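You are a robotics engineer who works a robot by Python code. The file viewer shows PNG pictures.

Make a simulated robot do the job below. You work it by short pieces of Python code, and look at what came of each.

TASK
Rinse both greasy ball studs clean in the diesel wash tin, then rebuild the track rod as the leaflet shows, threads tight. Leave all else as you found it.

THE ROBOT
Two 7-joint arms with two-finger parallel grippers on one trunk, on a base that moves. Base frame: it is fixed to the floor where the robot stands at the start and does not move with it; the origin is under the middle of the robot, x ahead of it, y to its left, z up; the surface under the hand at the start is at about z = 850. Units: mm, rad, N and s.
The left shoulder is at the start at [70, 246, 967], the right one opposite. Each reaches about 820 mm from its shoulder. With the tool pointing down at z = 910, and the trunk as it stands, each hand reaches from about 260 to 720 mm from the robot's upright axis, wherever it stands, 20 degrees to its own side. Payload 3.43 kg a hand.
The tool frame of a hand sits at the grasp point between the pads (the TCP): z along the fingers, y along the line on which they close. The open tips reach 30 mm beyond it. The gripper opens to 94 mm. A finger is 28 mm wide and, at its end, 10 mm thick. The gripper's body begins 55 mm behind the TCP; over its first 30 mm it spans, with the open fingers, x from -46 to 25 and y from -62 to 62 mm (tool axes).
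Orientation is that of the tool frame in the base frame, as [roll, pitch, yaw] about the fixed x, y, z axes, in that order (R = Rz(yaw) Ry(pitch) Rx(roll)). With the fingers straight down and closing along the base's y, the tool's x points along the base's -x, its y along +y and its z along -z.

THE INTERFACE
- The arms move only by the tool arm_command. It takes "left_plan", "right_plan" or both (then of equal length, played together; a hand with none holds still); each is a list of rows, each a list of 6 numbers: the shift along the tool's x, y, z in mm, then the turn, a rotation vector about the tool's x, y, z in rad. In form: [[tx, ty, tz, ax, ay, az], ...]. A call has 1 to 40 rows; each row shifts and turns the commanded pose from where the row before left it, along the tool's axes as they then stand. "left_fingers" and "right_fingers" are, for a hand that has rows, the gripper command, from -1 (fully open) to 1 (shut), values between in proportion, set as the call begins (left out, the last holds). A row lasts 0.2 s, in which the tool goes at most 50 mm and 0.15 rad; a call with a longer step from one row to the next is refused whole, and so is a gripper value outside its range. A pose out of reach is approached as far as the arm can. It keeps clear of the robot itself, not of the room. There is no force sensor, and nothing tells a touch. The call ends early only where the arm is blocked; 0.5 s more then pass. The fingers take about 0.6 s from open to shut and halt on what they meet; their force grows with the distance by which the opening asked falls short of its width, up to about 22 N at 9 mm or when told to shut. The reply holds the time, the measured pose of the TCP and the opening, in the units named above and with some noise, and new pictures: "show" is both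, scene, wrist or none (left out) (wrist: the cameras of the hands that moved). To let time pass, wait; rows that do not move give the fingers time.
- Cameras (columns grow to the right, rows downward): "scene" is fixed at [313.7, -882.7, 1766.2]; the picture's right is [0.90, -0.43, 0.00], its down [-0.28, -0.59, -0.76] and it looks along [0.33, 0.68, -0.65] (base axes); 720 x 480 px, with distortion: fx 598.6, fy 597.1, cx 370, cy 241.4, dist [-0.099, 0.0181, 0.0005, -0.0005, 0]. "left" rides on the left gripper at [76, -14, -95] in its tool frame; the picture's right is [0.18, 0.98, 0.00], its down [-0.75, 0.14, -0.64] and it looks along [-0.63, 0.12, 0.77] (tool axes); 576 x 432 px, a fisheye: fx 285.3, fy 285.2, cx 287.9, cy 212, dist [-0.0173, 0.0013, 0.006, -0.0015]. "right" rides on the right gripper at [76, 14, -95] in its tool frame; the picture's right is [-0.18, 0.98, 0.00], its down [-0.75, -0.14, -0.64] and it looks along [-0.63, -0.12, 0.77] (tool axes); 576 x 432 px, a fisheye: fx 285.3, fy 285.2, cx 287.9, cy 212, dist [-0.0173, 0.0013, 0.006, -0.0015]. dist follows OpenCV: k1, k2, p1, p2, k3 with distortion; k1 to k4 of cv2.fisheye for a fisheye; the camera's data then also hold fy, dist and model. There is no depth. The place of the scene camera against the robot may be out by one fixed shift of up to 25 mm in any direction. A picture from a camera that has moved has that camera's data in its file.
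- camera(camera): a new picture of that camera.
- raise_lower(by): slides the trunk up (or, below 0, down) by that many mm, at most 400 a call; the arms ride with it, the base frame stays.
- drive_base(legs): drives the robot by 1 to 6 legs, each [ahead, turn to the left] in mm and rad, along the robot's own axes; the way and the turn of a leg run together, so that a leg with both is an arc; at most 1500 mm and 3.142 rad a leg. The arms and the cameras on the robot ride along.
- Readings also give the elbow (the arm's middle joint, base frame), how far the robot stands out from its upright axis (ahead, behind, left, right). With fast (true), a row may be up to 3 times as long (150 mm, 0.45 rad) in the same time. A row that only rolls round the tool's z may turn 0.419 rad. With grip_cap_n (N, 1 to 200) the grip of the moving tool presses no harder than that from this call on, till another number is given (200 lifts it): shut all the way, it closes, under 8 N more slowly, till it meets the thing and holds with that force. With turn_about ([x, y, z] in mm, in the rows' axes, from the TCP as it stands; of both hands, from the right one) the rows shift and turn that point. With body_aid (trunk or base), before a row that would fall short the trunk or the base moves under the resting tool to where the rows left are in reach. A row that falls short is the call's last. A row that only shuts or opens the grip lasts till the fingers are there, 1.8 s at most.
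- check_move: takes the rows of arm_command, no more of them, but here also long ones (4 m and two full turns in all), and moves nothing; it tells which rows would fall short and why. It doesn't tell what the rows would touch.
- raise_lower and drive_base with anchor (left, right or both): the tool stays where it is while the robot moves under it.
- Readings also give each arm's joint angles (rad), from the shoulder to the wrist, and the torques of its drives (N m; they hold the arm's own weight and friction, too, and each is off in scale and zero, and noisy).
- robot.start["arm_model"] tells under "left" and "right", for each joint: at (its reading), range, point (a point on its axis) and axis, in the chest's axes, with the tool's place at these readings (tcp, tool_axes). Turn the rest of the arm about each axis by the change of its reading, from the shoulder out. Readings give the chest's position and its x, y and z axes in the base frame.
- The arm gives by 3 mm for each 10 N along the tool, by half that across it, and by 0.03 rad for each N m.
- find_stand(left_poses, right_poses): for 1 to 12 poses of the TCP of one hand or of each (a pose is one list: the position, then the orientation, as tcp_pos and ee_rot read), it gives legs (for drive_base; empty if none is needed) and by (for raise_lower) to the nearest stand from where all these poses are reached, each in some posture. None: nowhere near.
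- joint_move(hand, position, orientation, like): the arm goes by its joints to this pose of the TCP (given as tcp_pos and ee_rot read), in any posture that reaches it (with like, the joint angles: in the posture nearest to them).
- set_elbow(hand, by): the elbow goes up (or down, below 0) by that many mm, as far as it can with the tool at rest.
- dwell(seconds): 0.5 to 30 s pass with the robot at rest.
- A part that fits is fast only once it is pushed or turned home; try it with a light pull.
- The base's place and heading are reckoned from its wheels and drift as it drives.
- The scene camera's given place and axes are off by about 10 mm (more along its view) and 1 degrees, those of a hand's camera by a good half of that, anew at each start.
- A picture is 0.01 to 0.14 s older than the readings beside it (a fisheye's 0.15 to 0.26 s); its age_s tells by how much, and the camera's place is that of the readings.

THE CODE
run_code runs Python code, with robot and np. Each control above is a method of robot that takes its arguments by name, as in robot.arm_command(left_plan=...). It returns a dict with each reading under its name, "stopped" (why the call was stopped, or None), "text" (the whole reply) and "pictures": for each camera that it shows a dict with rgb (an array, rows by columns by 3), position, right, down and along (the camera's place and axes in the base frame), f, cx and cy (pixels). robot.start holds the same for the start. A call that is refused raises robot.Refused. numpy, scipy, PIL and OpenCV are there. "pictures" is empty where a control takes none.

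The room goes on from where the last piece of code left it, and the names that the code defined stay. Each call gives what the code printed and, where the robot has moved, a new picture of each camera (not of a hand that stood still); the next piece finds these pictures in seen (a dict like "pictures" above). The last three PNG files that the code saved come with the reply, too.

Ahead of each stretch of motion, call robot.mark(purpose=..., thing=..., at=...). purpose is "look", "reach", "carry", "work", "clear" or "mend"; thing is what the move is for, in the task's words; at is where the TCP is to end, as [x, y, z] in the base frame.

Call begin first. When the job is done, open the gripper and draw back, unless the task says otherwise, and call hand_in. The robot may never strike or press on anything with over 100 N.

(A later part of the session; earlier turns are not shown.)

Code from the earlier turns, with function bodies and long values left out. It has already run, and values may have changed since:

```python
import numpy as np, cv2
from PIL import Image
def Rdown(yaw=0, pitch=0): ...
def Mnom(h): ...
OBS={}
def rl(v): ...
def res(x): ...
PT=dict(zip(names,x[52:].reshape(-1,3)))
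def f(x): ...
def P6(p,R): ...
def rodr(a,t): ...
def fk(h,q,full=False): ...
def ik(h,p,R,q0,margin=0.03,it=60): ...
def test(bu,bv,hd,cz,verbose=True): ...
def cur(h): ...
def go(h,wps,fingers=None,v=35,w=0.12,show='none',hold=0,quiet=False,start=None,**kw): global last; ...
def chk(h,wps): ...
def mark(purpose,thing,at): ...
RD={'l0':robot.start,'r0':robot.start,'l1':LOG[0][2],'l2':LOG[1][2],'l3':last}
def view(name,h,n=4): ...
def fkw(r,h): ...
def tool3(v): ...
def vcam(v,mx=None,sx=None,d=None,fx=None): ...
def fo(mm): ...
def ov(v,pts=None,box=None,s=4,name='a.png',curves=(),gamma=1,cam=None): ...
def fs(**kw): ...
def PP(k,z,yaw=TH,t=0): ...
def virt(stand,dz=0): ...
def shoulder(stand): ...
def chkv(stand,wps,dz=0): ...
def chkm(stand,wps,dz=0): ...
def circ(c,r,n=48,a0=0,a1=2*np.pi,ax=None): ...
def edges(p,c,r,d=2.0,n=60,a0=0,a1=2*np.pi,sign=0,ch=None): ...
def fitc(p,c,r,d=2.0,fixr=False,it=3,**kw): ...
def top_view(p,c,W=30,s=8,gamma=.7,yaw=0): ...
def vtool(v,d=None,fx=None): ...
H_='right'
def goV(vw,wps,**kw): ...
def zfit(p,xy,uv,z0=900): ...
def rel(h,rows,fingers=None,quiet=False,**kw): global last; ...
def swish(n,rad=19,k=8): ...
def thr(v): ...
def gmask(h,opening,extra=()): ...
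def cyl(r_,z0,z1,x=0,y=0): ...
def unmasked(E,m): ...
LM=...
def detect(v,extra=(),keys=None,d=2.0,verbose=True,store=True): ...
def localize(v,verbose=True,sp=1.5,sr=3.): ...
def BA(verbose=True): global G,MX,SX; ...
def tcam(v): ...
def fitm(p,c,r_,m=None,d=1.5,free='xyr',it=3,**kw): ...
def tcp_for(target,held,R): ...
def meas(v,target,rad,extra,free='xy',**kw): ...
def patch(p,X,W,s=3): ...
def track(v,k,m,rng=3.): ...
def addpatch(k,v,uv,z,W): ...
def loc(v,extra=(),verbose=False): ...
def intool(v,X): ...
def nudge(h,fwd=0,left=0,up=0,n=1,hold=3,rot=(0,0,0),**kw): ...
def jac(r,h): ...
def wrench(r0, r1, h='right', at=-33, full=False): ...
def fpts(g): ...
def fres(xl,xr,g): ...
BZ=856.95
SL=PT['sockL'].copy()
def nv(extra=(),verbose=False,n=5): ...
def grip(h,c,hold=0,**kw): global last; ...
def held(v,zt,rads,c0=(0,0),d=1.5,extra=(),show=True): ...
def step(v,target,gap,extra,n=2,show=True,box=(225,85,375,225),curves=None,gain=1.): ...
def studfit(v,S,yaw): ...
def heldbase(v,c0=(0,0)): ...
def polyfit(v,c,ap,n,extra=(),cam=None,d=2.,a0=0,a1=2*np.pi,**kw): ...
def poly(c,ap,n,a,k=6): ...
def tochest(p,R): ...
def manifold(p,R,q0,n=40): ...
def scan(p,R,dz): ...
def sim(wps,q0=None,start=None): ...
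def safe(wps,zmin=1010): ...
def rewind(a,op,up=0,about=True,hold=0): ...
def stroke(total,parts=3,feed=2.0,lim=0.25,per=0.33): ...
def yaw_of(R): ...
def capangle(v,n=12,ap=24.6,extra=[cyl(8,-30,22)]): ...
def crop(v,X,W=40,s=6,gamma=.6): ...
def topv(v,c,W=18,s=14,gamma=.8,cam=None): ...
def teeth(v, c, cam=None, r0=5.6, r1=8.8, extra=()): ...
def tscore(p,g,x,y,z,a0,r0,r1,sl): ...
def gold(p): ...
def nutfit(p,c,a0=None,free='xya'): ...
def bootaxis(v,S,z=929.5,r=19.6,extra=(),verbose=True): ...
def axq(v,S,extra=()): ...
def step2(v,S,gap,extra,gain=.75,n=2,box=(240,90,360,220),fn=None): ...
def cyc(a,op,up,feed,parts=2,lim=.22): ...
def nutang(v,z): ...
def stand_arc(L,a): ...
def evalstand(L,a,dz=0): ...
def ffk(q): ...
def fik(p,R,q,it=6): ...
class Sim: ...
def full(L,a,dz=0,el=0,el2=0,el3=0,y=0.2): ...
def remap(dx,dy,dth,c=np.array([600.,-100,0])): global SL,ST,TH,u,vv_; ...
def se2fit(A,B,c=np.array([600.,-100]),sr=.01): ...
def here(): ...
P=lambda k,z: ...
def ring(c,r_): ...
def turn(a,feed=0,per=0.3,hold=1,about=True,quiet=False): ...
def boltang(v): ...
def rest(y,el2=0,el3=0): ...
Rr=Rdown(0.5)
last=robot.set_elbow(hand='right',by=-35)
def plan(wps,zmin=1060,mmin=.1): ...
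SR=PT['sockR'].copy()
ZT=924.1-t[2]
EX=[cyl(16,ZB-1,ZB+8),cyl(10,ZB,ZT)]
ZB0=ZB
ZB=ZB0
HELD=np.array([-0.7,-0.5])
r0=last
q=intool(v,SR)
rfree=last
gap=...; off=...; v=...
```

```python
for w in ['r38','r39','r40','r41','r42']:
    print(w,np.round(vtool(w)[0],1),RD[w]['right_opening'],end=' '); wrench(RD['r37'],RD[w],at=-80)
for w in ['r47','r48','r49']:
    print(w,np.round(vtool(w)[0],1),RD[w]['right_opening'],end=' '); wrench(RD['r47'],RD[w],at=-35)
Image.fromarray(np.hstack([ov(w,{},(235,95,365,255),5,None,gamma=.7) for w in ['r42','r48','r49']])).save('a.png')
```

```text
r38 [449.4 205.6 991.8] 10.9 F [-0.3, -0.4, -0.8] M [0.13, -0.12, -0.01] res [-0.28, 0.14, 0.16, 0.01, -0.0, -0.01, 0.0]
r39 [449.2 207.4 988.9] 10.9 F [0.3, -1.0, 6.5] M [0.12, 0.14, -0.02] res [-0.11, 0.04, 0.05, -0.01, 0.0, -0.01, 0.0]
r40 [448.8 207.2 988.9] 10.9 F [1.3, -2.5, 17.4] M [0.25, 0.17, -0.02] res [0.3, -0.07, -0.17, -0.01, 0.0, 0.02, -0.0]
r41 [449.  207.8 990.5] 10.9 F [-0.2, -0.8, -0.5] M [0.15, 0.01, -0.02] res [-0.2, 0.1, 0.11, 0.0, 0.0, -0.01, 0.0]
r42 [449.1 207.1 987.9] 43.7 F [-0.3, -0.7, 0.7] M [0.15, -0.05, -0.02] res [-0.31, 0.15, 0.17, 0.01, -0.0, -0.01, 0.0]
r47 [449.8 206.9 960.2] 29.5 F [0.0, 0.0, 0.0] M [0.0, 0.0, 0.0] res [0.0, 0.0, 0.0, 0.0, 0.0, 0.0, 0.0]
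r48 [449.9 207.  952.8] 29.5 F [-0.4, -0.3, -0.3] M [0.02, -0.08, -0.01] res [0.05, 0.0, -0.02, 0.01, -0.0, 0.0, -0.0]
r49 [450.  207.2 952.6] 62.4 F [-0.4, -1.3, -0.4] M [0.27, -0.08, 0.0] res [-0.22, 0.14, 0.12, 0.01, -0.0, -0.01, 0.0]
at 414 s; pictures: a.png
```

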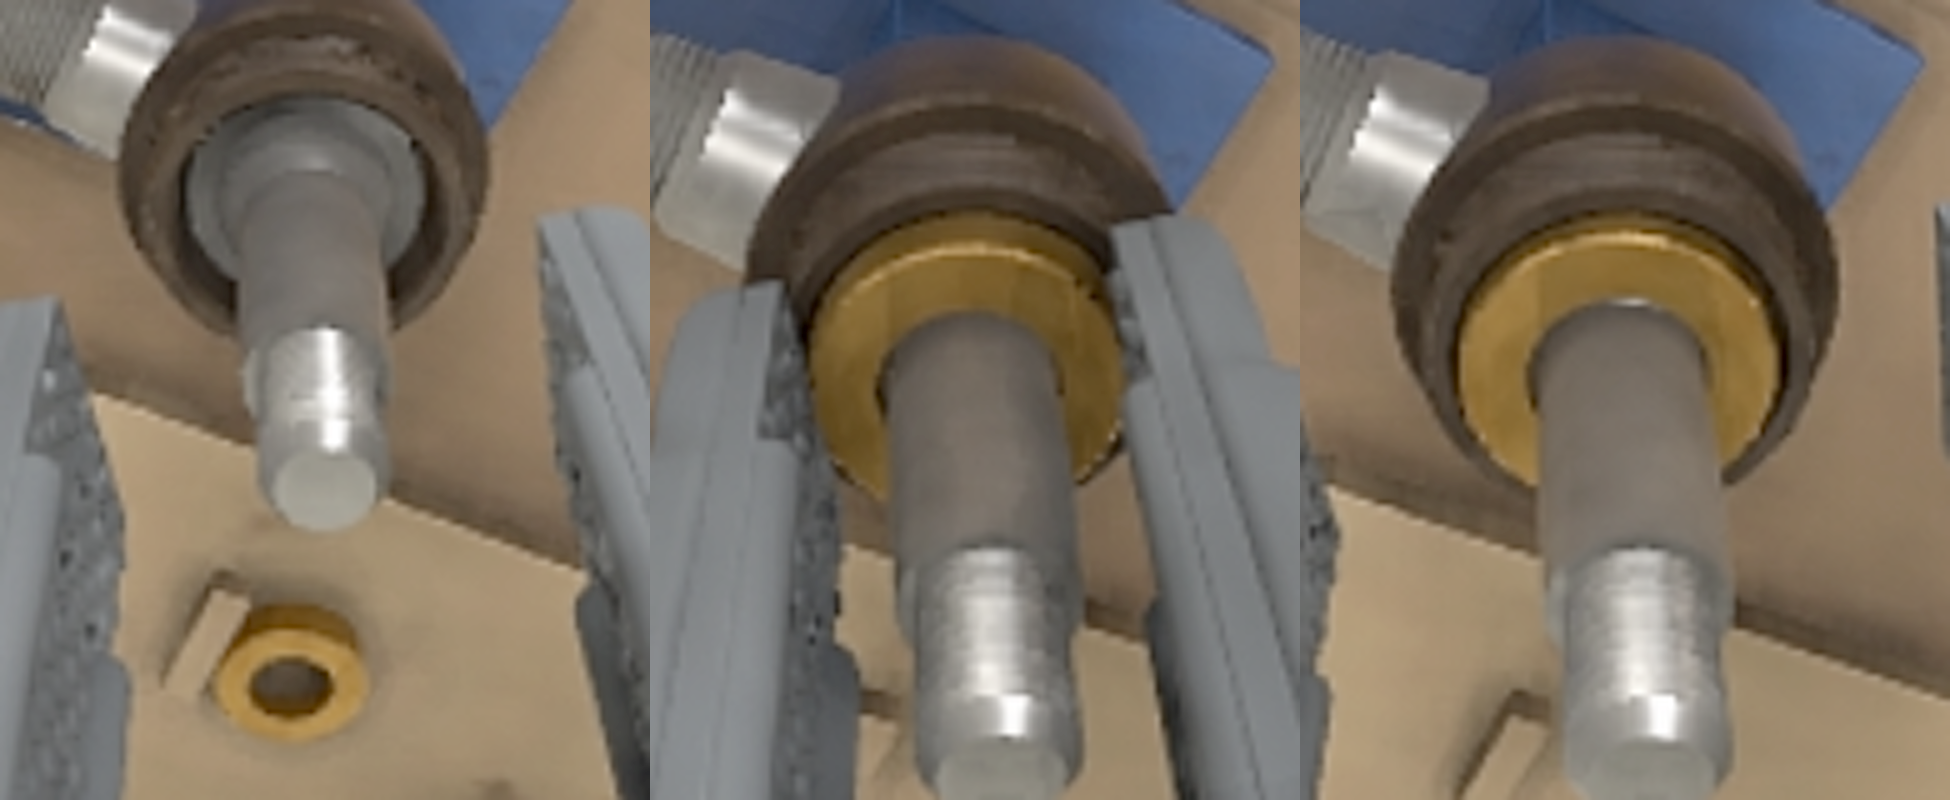

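```python
mark('work','right ball stud',[523.6,-246,991])
nudge(H_,0,0,-3.3,n=1,hold=2,quiet=True); wrench(rfree,last,at=ZB); print(fkw(last,H_)[0])
mark('clear','right ball stud',[523.6,-246,991])
nudge(H_,0,0,5.0,n=1,hold=1,quiet=True); wrench(rfree,last,at=ZB)
grip(H_,fo(44),hold=3)
v=nv([cyl(10,ZB,ZT)])
x,e,E=fitm(vcam(v),np.r_[SR[:2],976.],4.55,None,d=2,free='xyr'); print('top',x,e,len(E),'socket',SR); STR=x[:3].copy()
Image.fromarray(np.hstack([ov(w,{},(235,75,365,215),6,None,gamma=.7) for w in [v,'r42']])).save('a.png')
```

```text
F [-4.1, -2.6, 16.4] M [0.25, -0.98, 0.03] res [0.38, 0.32, -0.12, 0.07, -0.01, 0.01, -0.0]
[ 524.1 -246.9  989.8]
F [-2.1, -0.7, 2.3] M [0.16, -0.43, -0.01] res [-0.37, 0.2, 0.2, 0.03, -0.0, -0.0, 0.0]
open 43.9 [524.6, -245.2, 989.7] None
r129 loc [-0.2 -0.5  0.5  3.5 -0.7 -0.3] rms px 0.27 ['sockR', 'clampR', 'kR1', 'kR2', 'kR4', 'kR5', 'kR6', 'kR8'] tool [ 524.6 -245.7  990.6] lean [-4.7  2. ]
top [ 523.7 -246.5  976.     4.5] 0.09855064330235219 55 socket [ 523.2 -246.8  919.7]
at 416 s; pictures: scene, right, a.png
```

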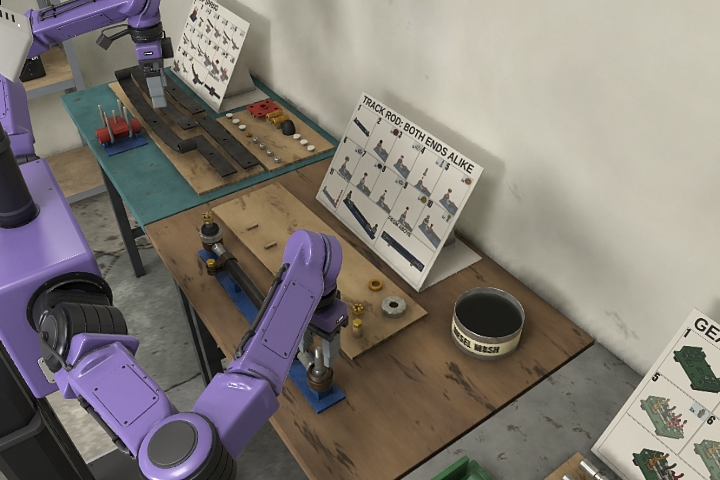

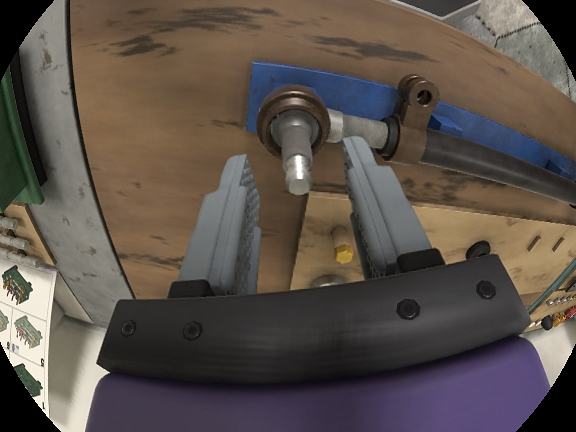

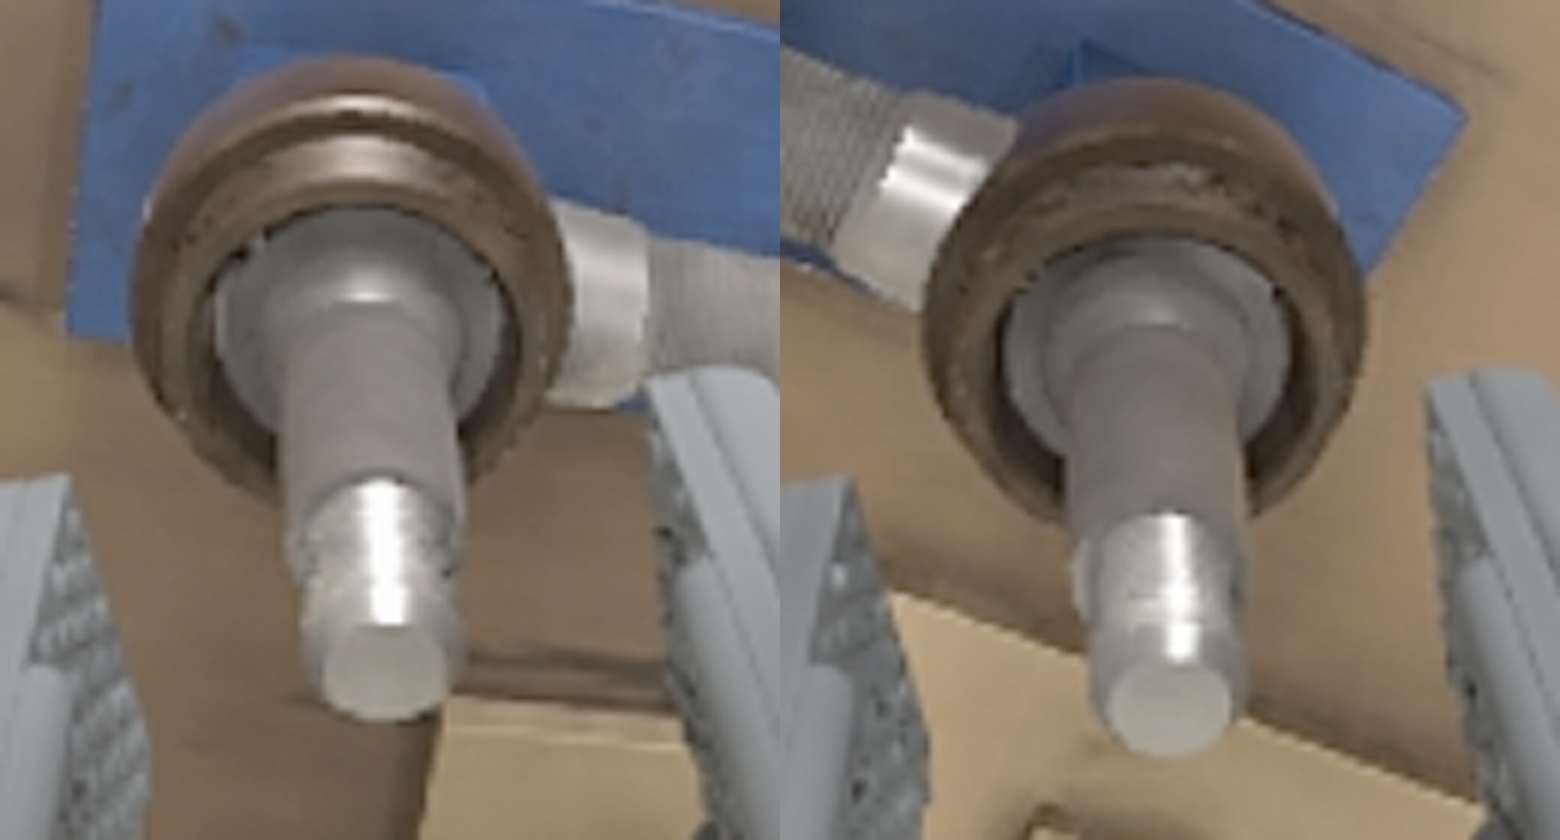

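```python
LM.pop('sockR',None); loc(v,[cyl(10,ZB,ZT)]); x,e,E=fitm(vcam(v),np.r_[SR[:2],976.],4.55,None,d=2,free='xyr'); print('top',x); STR=x[:3].copy()
Op=PT['orR'].copy()
wps=[([551,-231,998],Rr,20),([650,-130,975],Rr,40),([Op[0]-8,Op[1]-8,928],Rr),(np.r_[Op[:2],909],Rr,14)]
plan(wps)
mark('reach','right orange ring',np.r_[Op[:2],894.3])
go(H_,wps,hold=3)
v=nv(verbose=True)
xs=[meas(v,Op,r_,(),free='xyr')[0] for r_ in (8.85,15.3)]
ov(v,{},(235,90,365,220),7,gamma=1,curves=[circ(x[:3],x[3]) for x in xs])
```

```text
r129 loc [-0.2 -0.5  0.5  3.5 -0.7 -0.3] rms px 0.27 ['sockR', 'clampR', 'kR1', 'kR2', 'kR4', 'kR5', 'kR6', 'kR8'] tool [ 524.6 -245.7  990.6] lean [-4.7  2. ]
top [ 523.7 -246.5  976.     4.5]
every row is in reach | margin 0.44 elbow min 1176 [1.85, 0.4, 0.99, 1.1, -0.66, -1.54, 0.66]
right t 419.2 pos [732.6 -48.1 910.9] err [-0.3  1.7  1.9] roterr [-5.8 -3.2  2.6] open 43.9 q [1.838, 0.401, 1.021, 1.1, -0.684, -1.56, 0.682]
washR d [-0.2  0.2] r [6.29, 12.73] e 0.22 105 
orR d [0.5 0.1] r [8.94] e 0.09 60 
bootR d [ 0.1 -0.1] r [8.47] e 0.06 45 
capR d [-0.2  0. ] r [9.7] e 0.14 60 
r130 loc [-0.6  0.5 -0.2 -3.2  0.6  0.1] rms px 0.36 ['washR', 'orR', 'bootR', 'capR'] tool [731.4 -47.3 910.3] lean [ 1.6 -8.6]
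world [733.38, -49.63, 867.71, 8.94] e 0.09 60 in tool (fwd,left,up) [0.78, -2.64, -42.56]
world [733.06, -49.84, 867.71, 15.4] e 0.13 57 in tool (fwd,left,up) [0.4, -2.66, -42.56]
at 419 s; pictures: scene, right, a.png
```

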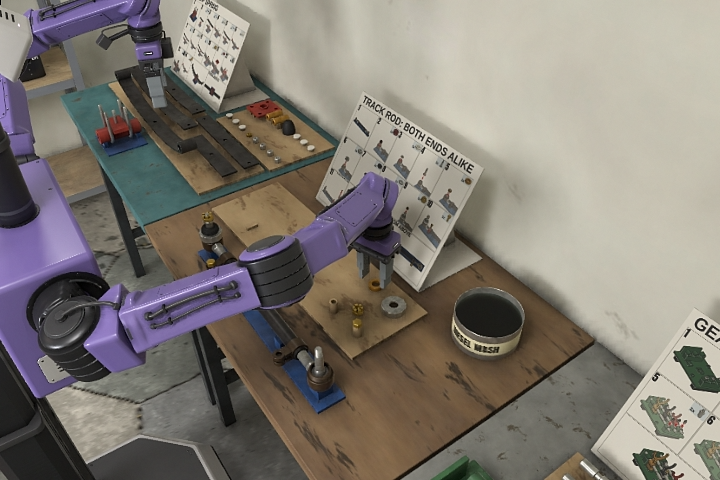

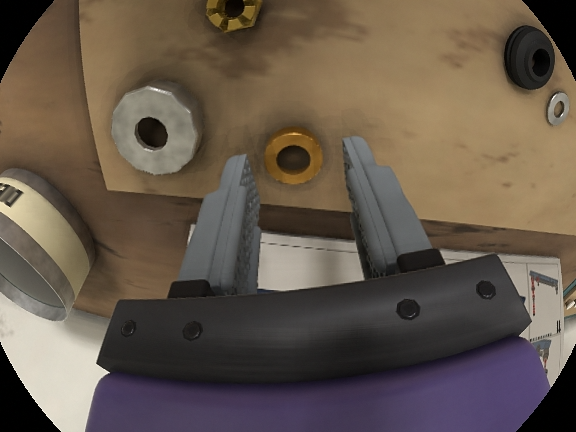

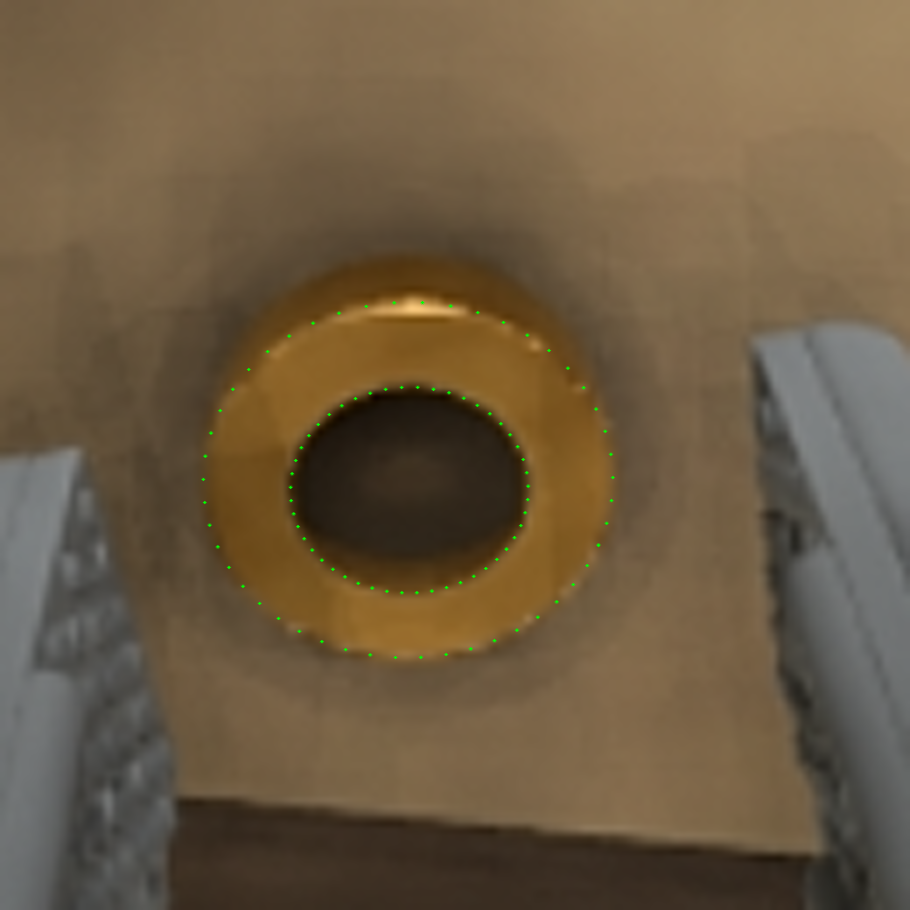

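```python
OBS.pop(('r129','sockR')); loc('r129',[cyl(10,-82,-14)]); x,e,E=fitm(vcam('r129'),np.r_[SR[:2],976.],4.55,None,d=2,free='xyr'); print('top',x); STR=x[:3].copy()
vO=v; t,R=vtool(v); c=(xs[0][:2]+xs[1][:2])/2; tgt=np.r_[t[:2]+.85*(c-t[:2]),894.0]
goV(v,[(tgt,Rr,8)],fingers=fo(41),hold=2)
grip(H_,1,hold=2)
del LM['orR']
v=nv([cyl(17,-39,-24)]); t,R=vtool(v); print(t)
ZT=867.7-t[2]; ZB=BZ-t[2]
HELD=held(v,ZT,[8.9,15.35]); print(HELD,ZT,ZB)
ov(v,{},(235,100,365,230),7,gamma=.9,curves=[circ(np.r_[HELD,ZT],8.9),circ(np.r_[HELD,ZT],15.35),circ(np.r_[HELD,ZB],15.35)],cam=tcam(v))
```

```text
r129 loc [-0.   0.1  0.4  0.   0.4 -0.4] rms px 0.05 ['clampR', 'kR1', 'kR2', 'kR4', 'kR5', 'kR6', 'kR8'] tool [ 524.7 -245.1  990.4] lean [-5.9 -1.5]
top [ 523.8 -246.   976.     4.5]
right t 420.3 pos [734.2 -51.6 892.8] err [ 1.3 -2.2 -1.2] roterr [8.1 1.  0.6] open 40.5 q [1.81, 0.408, 1.014, 1.093, -0.7, -1.518, 0.653]
open 29.5 [734.4, -51.7, 893.0] None
r131 loc [-0.3 -0.3 -0.1  0.   0.  -0.1] rms px 0.01 ['capR'] tool [733.3 -51.6 893.1] lean [-0.7  8.2]
[733.3 -51.6 893.1]
 held [1.53, -0.2, -25.36, 8.9] e 0.09 60
 held [1.17, -0.11, -25.36, 15.4] e 0.17 33
[ 1.3 -0.2] -25.35877711540695 -36.10877711540695
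at 421 s; pictures: scene, right, a.png
```

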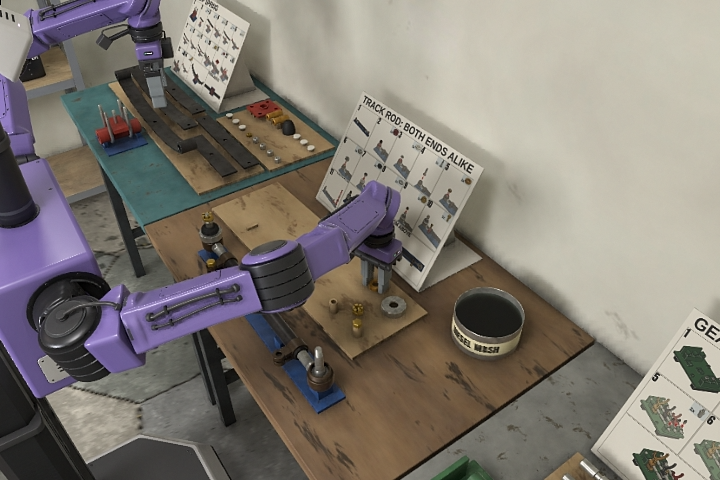

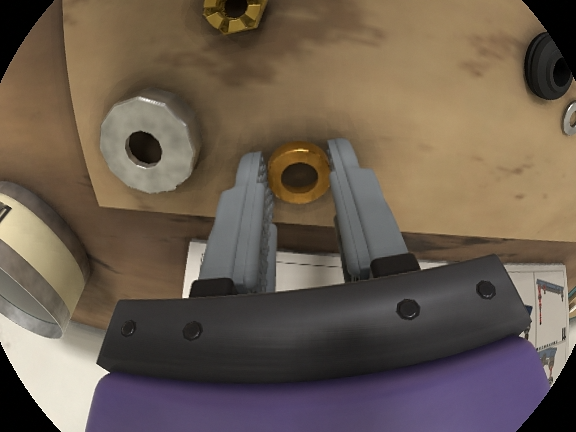

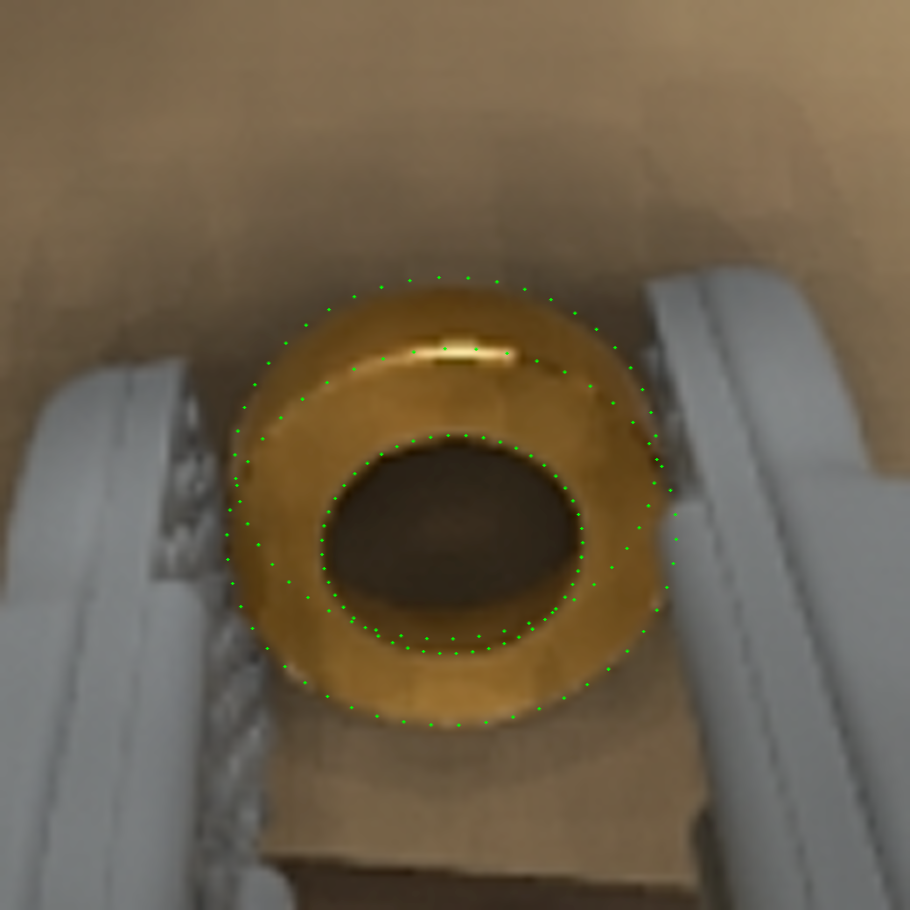

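```python
HELD=np.array([1.45,-0.2]); SA=np.r_[(STR[:2]+SR[:2])/2,976.]
p1=tcp_for(SA+[0,0,10],[HELD[0],HELD[1],ZB],Rr)
wps=[(t+[-4,-3,30],Rr,15),([670,-105,1005],Rr),([590,-180,1030],Rr),(p1+[16,15,5],Rr),(p1,Rr,12)]
plan(wps)
mark('carry','right orange ring',np.r_[p1[:2],952.5])
goV(v,wps,hold=3); print(last['right_elbow'])
EX=[cyl(17,ZB-1,ZT+1)]
v=nv(EX); held(v,ZT,[8.9],c0=HELD); print(intool(v,SA))
EX=[cyl(17,ZB-1,ZT+1),cyl(9,ZT,ZT+50)]
v,off,gap,w=step(v,SA,-15,EX,n=3,gain=.8,box=(235,70,365,220),curves=[circ(STR,4.55)])
```

```text
every row is in reach | margin 0.35 elbow min 1154 [2.61, 1.45, 0.78, 2.15, -0.6, -2.14, 1.07]
right t 425.2 pos [ 523.8 -247.3 1022. ] err [ 1.7 -0.4 -0.1] roterr [0.9 1.6 0.6] open 29.5 q [2.616, 1.443, 0.78, 2.147, -0.604, -2.129, 1.059]
[281.1, -468.2, 1156.8]
r132 loc [-0.3 -0.4 -0.6  1.5  1.1 -0.2] rms px 0.13 ['clampR', 'kR1', 'kR2', 'kR4', 'kR5', 'kR6', 'kR8'] tool [ 522.7 -246.4 1021.4] lean [-2.8  1.9]
 held [1.45, -0.21, -25.36, 8.91] e 0.09 59
[  0.8  -0.5 -45.4]
F [3.2, -1.4, 0.8] M [0.3, 0.7, 0.01] res [0.28, -0.22, -0.16, -0.07, 0.01, 0.0, -0.0]
r133 loc [-0.3  0.2  0.6 -0.4  0.5 -0.1] rms px 0.05 ['clampR', 'kR1', 'kR2', 'kR4', 'kR5', 'kR6', 'kR8'] tool [ 522.1 -246.8  997. ] lean [-3.3  0.7]
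  offset fwd,left [0.07, -0.15] gap -15.2
at 427 s; pictures: scene, right, a.png
```

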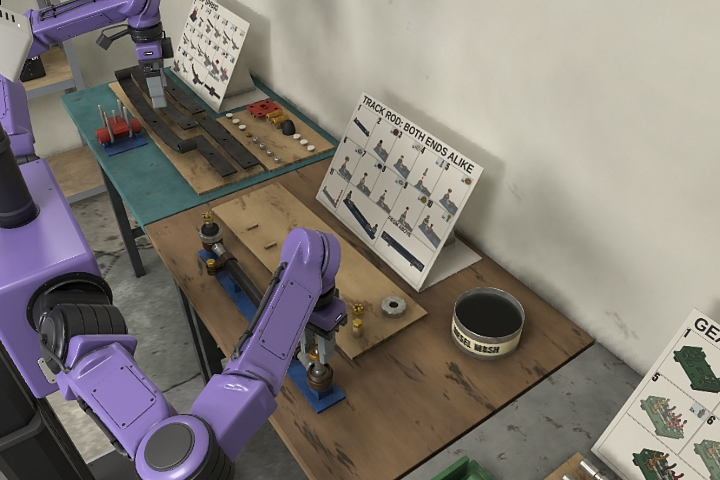

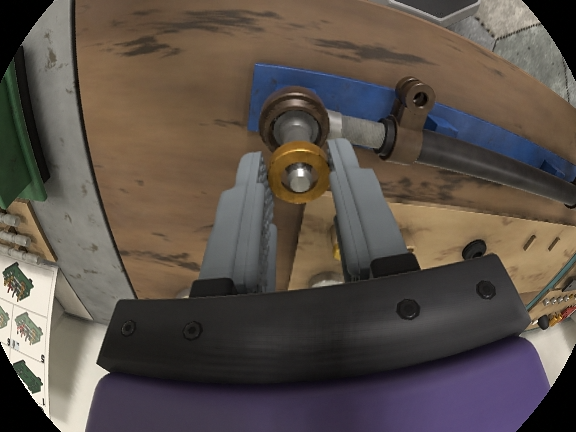

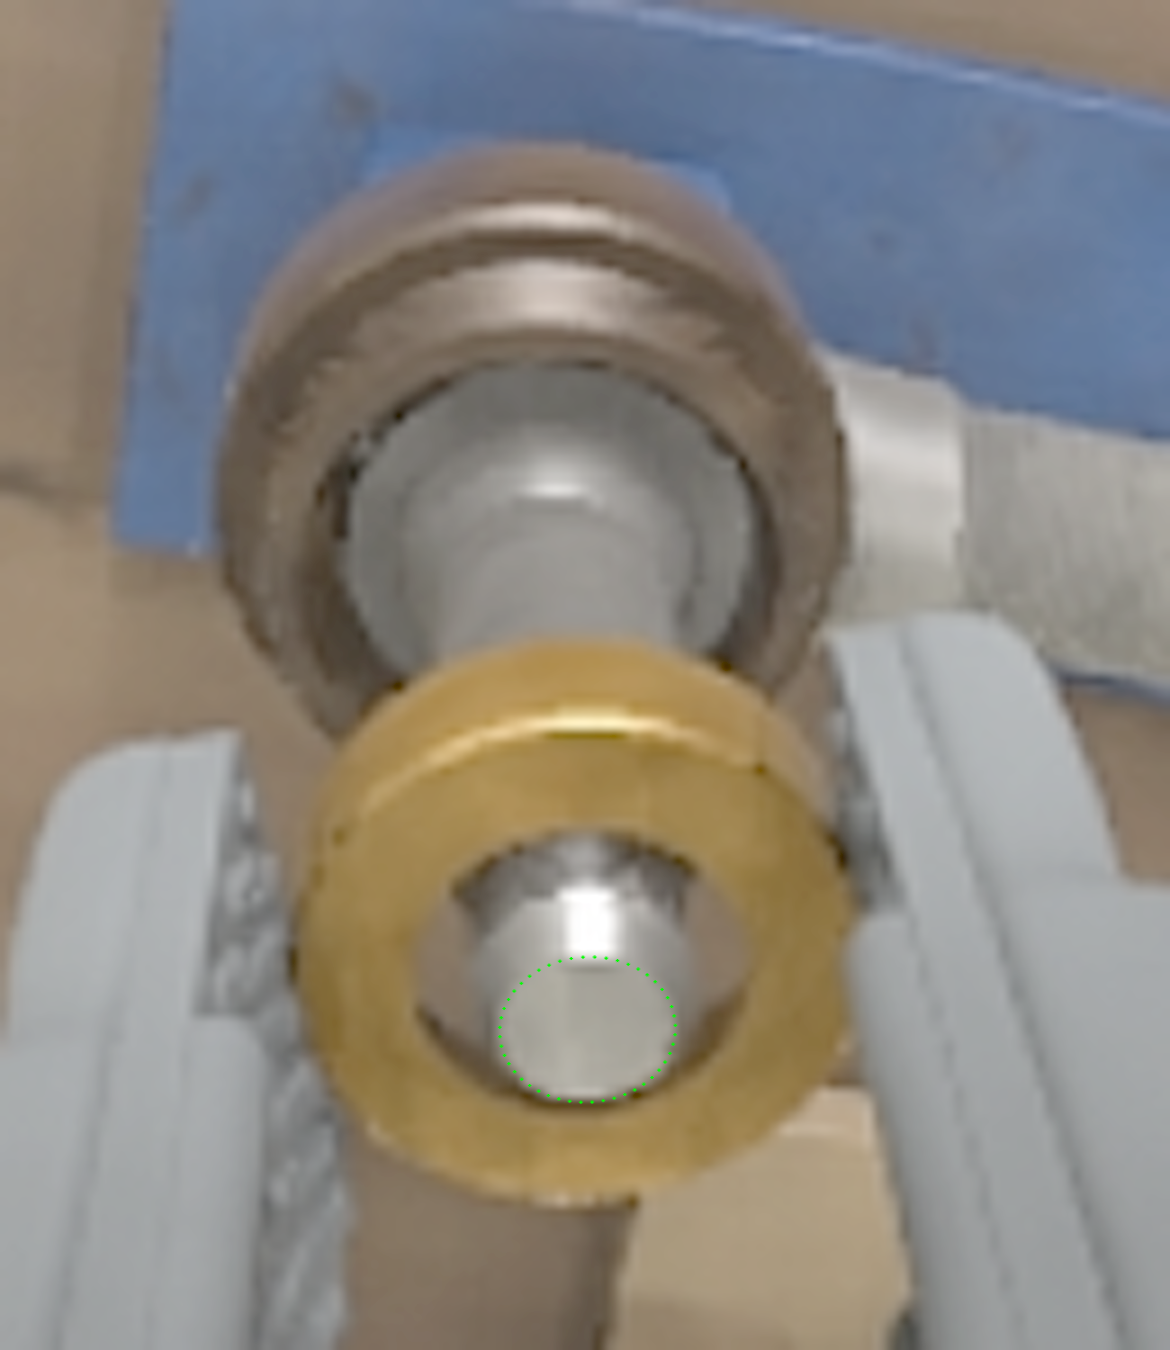

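```python
v,off,gap,w=step(v,SR,2,EX,n=4,gain=.5,box=(225,85,375,260),curves=[circ(SR,16.15)])
if np.linalg.norm(off)<1.3:
    v,off,gap,w=step(v,SR,-3.5,EX,n=2,gain=.7,box=(225,85,375,260),curves=[circ(SR,16.15)])
print(fitm(tcam(v),np.r_[HELD,ZT],15.35,gmask(H_,last['right_opening'],[cyl(9,ZT,ZT+50)]),free='xy')[:2])
```

```text
F [2.9, -1.1, -0.1] M [0.24, 0.66, -0.0] res [-0.13, -0.18, 0.03, -0.06, 0.01, -0.0, -0.0]
r134 loc [ 0.2 -0.1  0.2 -0.2  0.6 -0.2] rms px 0.06 ['clampR', 'kR1', 'kR2', 'kR4', 'kR5', 'kR6', 'kR8'] tool [ 523.  -247.2  958.4] lean [-3.7  0.6]
  offset fwd,left [-0.94, 0.4] gap 2.6
F [-3.9, -1.2, 2.6] M [0.3, -0.44, -0.04] res [0.54, 0.12, -0.23, 0.02, -0.0, 0.01, -0.0]
r135 loc [ 0.   0.6  0.2  0.5  0.5 -0. ] rms px 0.05 ['clampR', 'kR1', 'kR2', 'kR4', 'kR5', 'kR6', 'kR8'] tool [ 521.4 -247.4  952.7] lean [-3.5  1.6]
  offset fwd,left [0.51, -0.22] gap -3.1
(array([  1.7,  -0.8, -25.4,  15.3]), np.float64(0.1209438388571531))
at 429 s; pictures: scene, right, a.png
```

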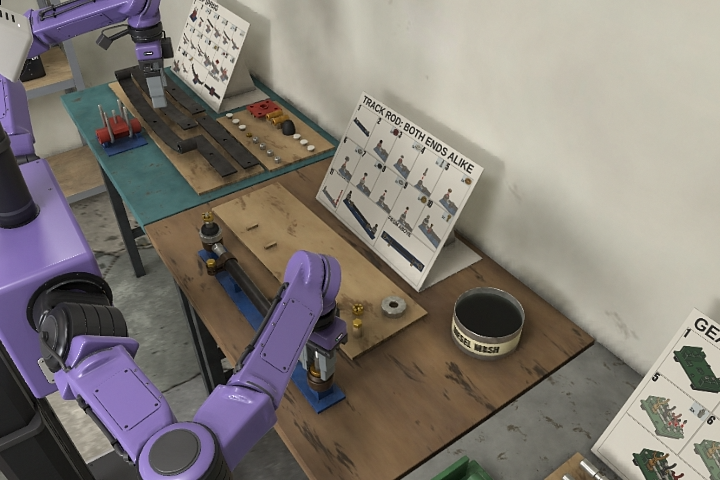

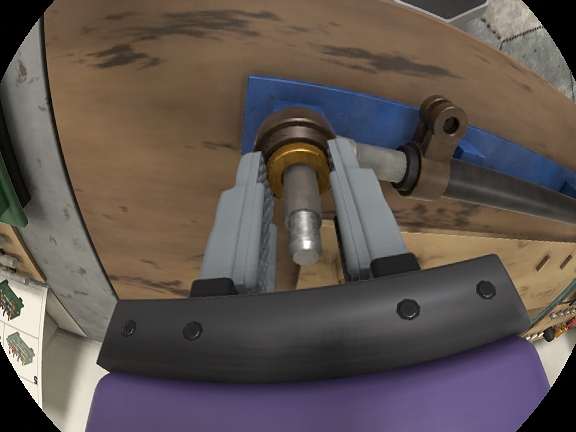

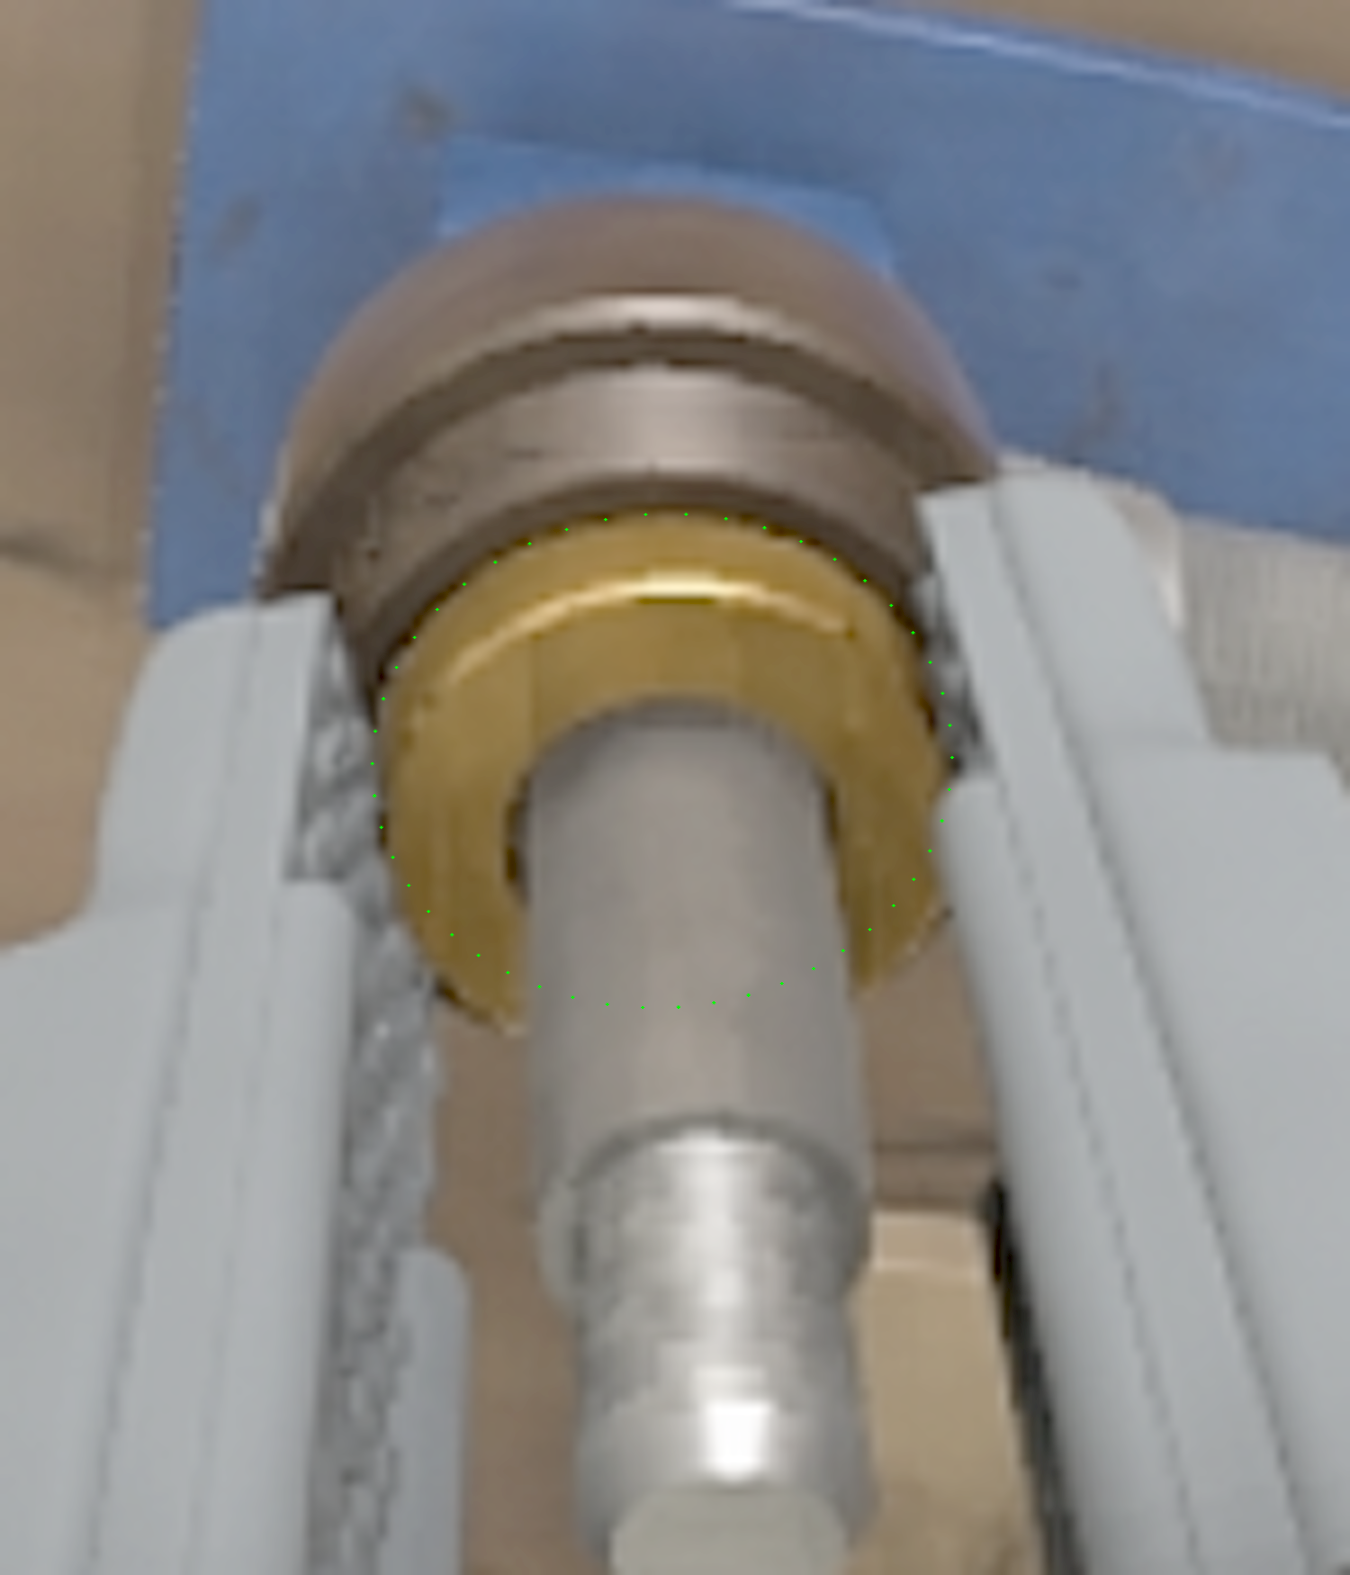

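```python
mark('clear','right orange ring',[522,-247,953])
grip(H_,fo(62),hold=3)
v=nv([cyl(9,ZT,ZT+50)])
x,e,E=fitm(vcam(v),np.r_[SR[:2],976.],4.55,None,d=2,free='xyr'); print('top',x,e); STR=x[:3].copy()
x,e,E=fitm(vcam(v),np.r_[SR[:2],923.3],15.35,None,d=1.2,free='xy',a0=.5+1.2,a1=.5+5.1); print('ring',x,e)
x,e,E=fitm(vcam('r49'),np.r_[SL[:2],923.3],15.35,None,d=1.2,free='xy',a0=.8+1.2,a1=.8+5.1); print('left ring',x-np.r_[SL,0],e)
Image.fromarray(np.hstack([ov(w,{},(235,95,365,275),6,None,gamma=.7) for w in [v,'r49']])).save('a.png')
for w in ['r130','r131']: polyfit(w,PT['capR'],24.4,12)
```

```text
open 62.5 [521.6, -248.7, 952.2] None
r136 loc [ 0.1  0.8  0.2  0.2  0.5 -0.3] rms px 0.04 ['clampR', 'kR1', 'kR2', 'kR4', 'kR6', 'kR8'] tool [ 521.5 -247.4  952.4] lean [ 3.6 -1.9]
top [ 523.7 -246.3  976.     4.5] 0.08571811258314499
ring [ 522.8 -246.5  923.3   15.3] 0.10873508928154862
left ring [ 0.1 -0.4  3.6 15.3] 0.09281663293413978
 poly [736.154, -125.859, 24.981, 0.465] e 0.16 180
 poly [736.282, -125.795, 24.772, 0.448] e 0.23 180
at 430 s; pictures: scene, right, a.png
```

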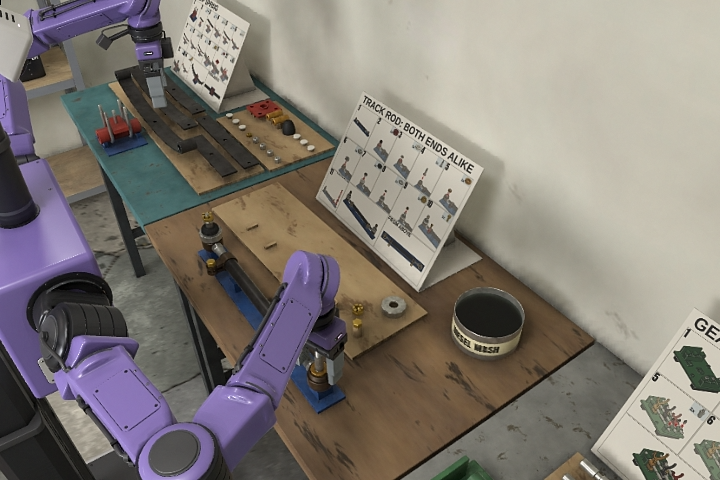

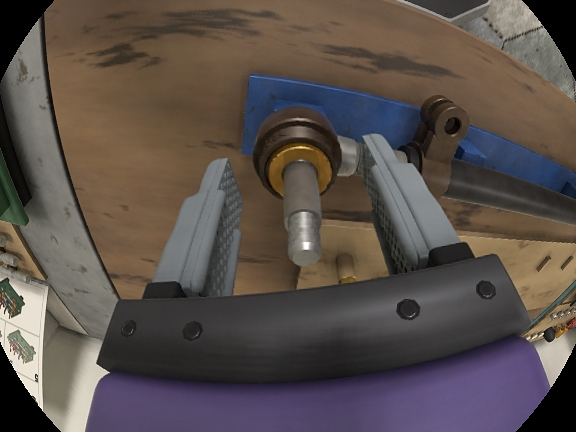

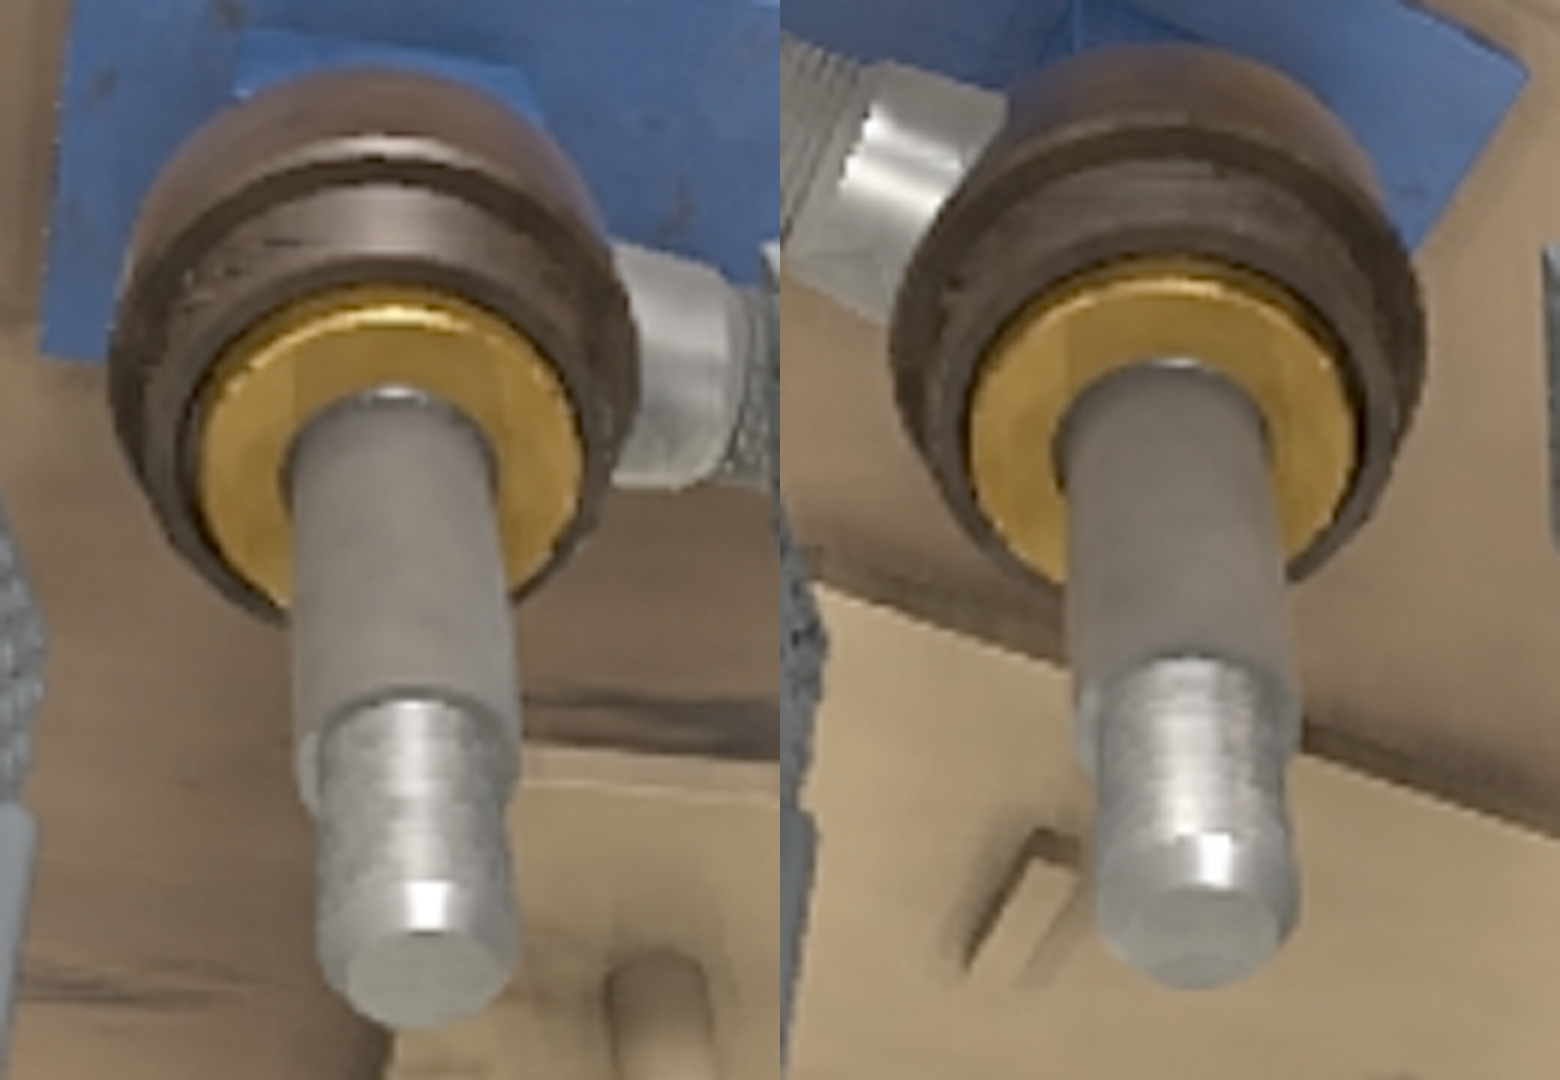

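```python
print([(w,RD[w]['right_opening']) for w in ['r52','r53','r56','r58','r60','r62']])
Cp=np.array([736.2,-125.8,872.6]); Rc=Rdown(0.457)
wps=[([524,-246,966],Rr,14),([556,-228,972],Rr),([660,-166,965],Rc),([Cp[0]-9,Cp[1]-5,930],Rc),(np.r_[Cp[:2],914],Rc,15)]
plan(wps)
mark('reach','right cap',np.r_[Cp[:2],893.5])
go(H_,wps,fingers=fo(64),hold=3)
v=nv(verbose=False)
x=polyfit(v,Cp,24.4,12); x2,q,E=meas(v,Cp,9.6,(),free='xyr'); print(yaw_of(vtool(v)[1]))
ov(v,{},(220,80,380,230),6,gamma=1,curves=[poly([x[0],x[1],Cp[2]],x[2],12,x[3],4),circ(x2[:3],x2[3])])
```

```text
[('r52', 50.0), ('r53', 50.0), ('r56', 50.0), ('r58', 50.0), ('r60', 60.2), ('r62', 51.8)]
every row is in reach | margin 0.32 elbow min 1140 [1.92, 0.56, 0.9, 1.18, -0.65, -1.51, 0.59]
right t 433.7 pos [ 736.4 -125.5  913.9] err [ 0.2  0.3 -0.1] roterr [ 2.8  0.2 -2.4] open 64.1 q [1.908, 0.564, 0.939, 1.176, -0.667, -1.539, 0.606]
r137 loc [ 0.3 -0.2  0.1 -0.  -0.  -0. ] rms px 0.01 ['capR'] tool [ 735.7 -125.8  914.1] lean [-1.9  2.6]
 poly [736.391, -126.399, 24.813, 0.465] e 0.23 178
world [736.79, -126.24, 872.6, 9.67] e 0.09 60 in tool (fwd,left,up) [0.82, -0.96, -41.54]
0.4544017409545428
at 434 s; pictures: scene, right, a.png
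```

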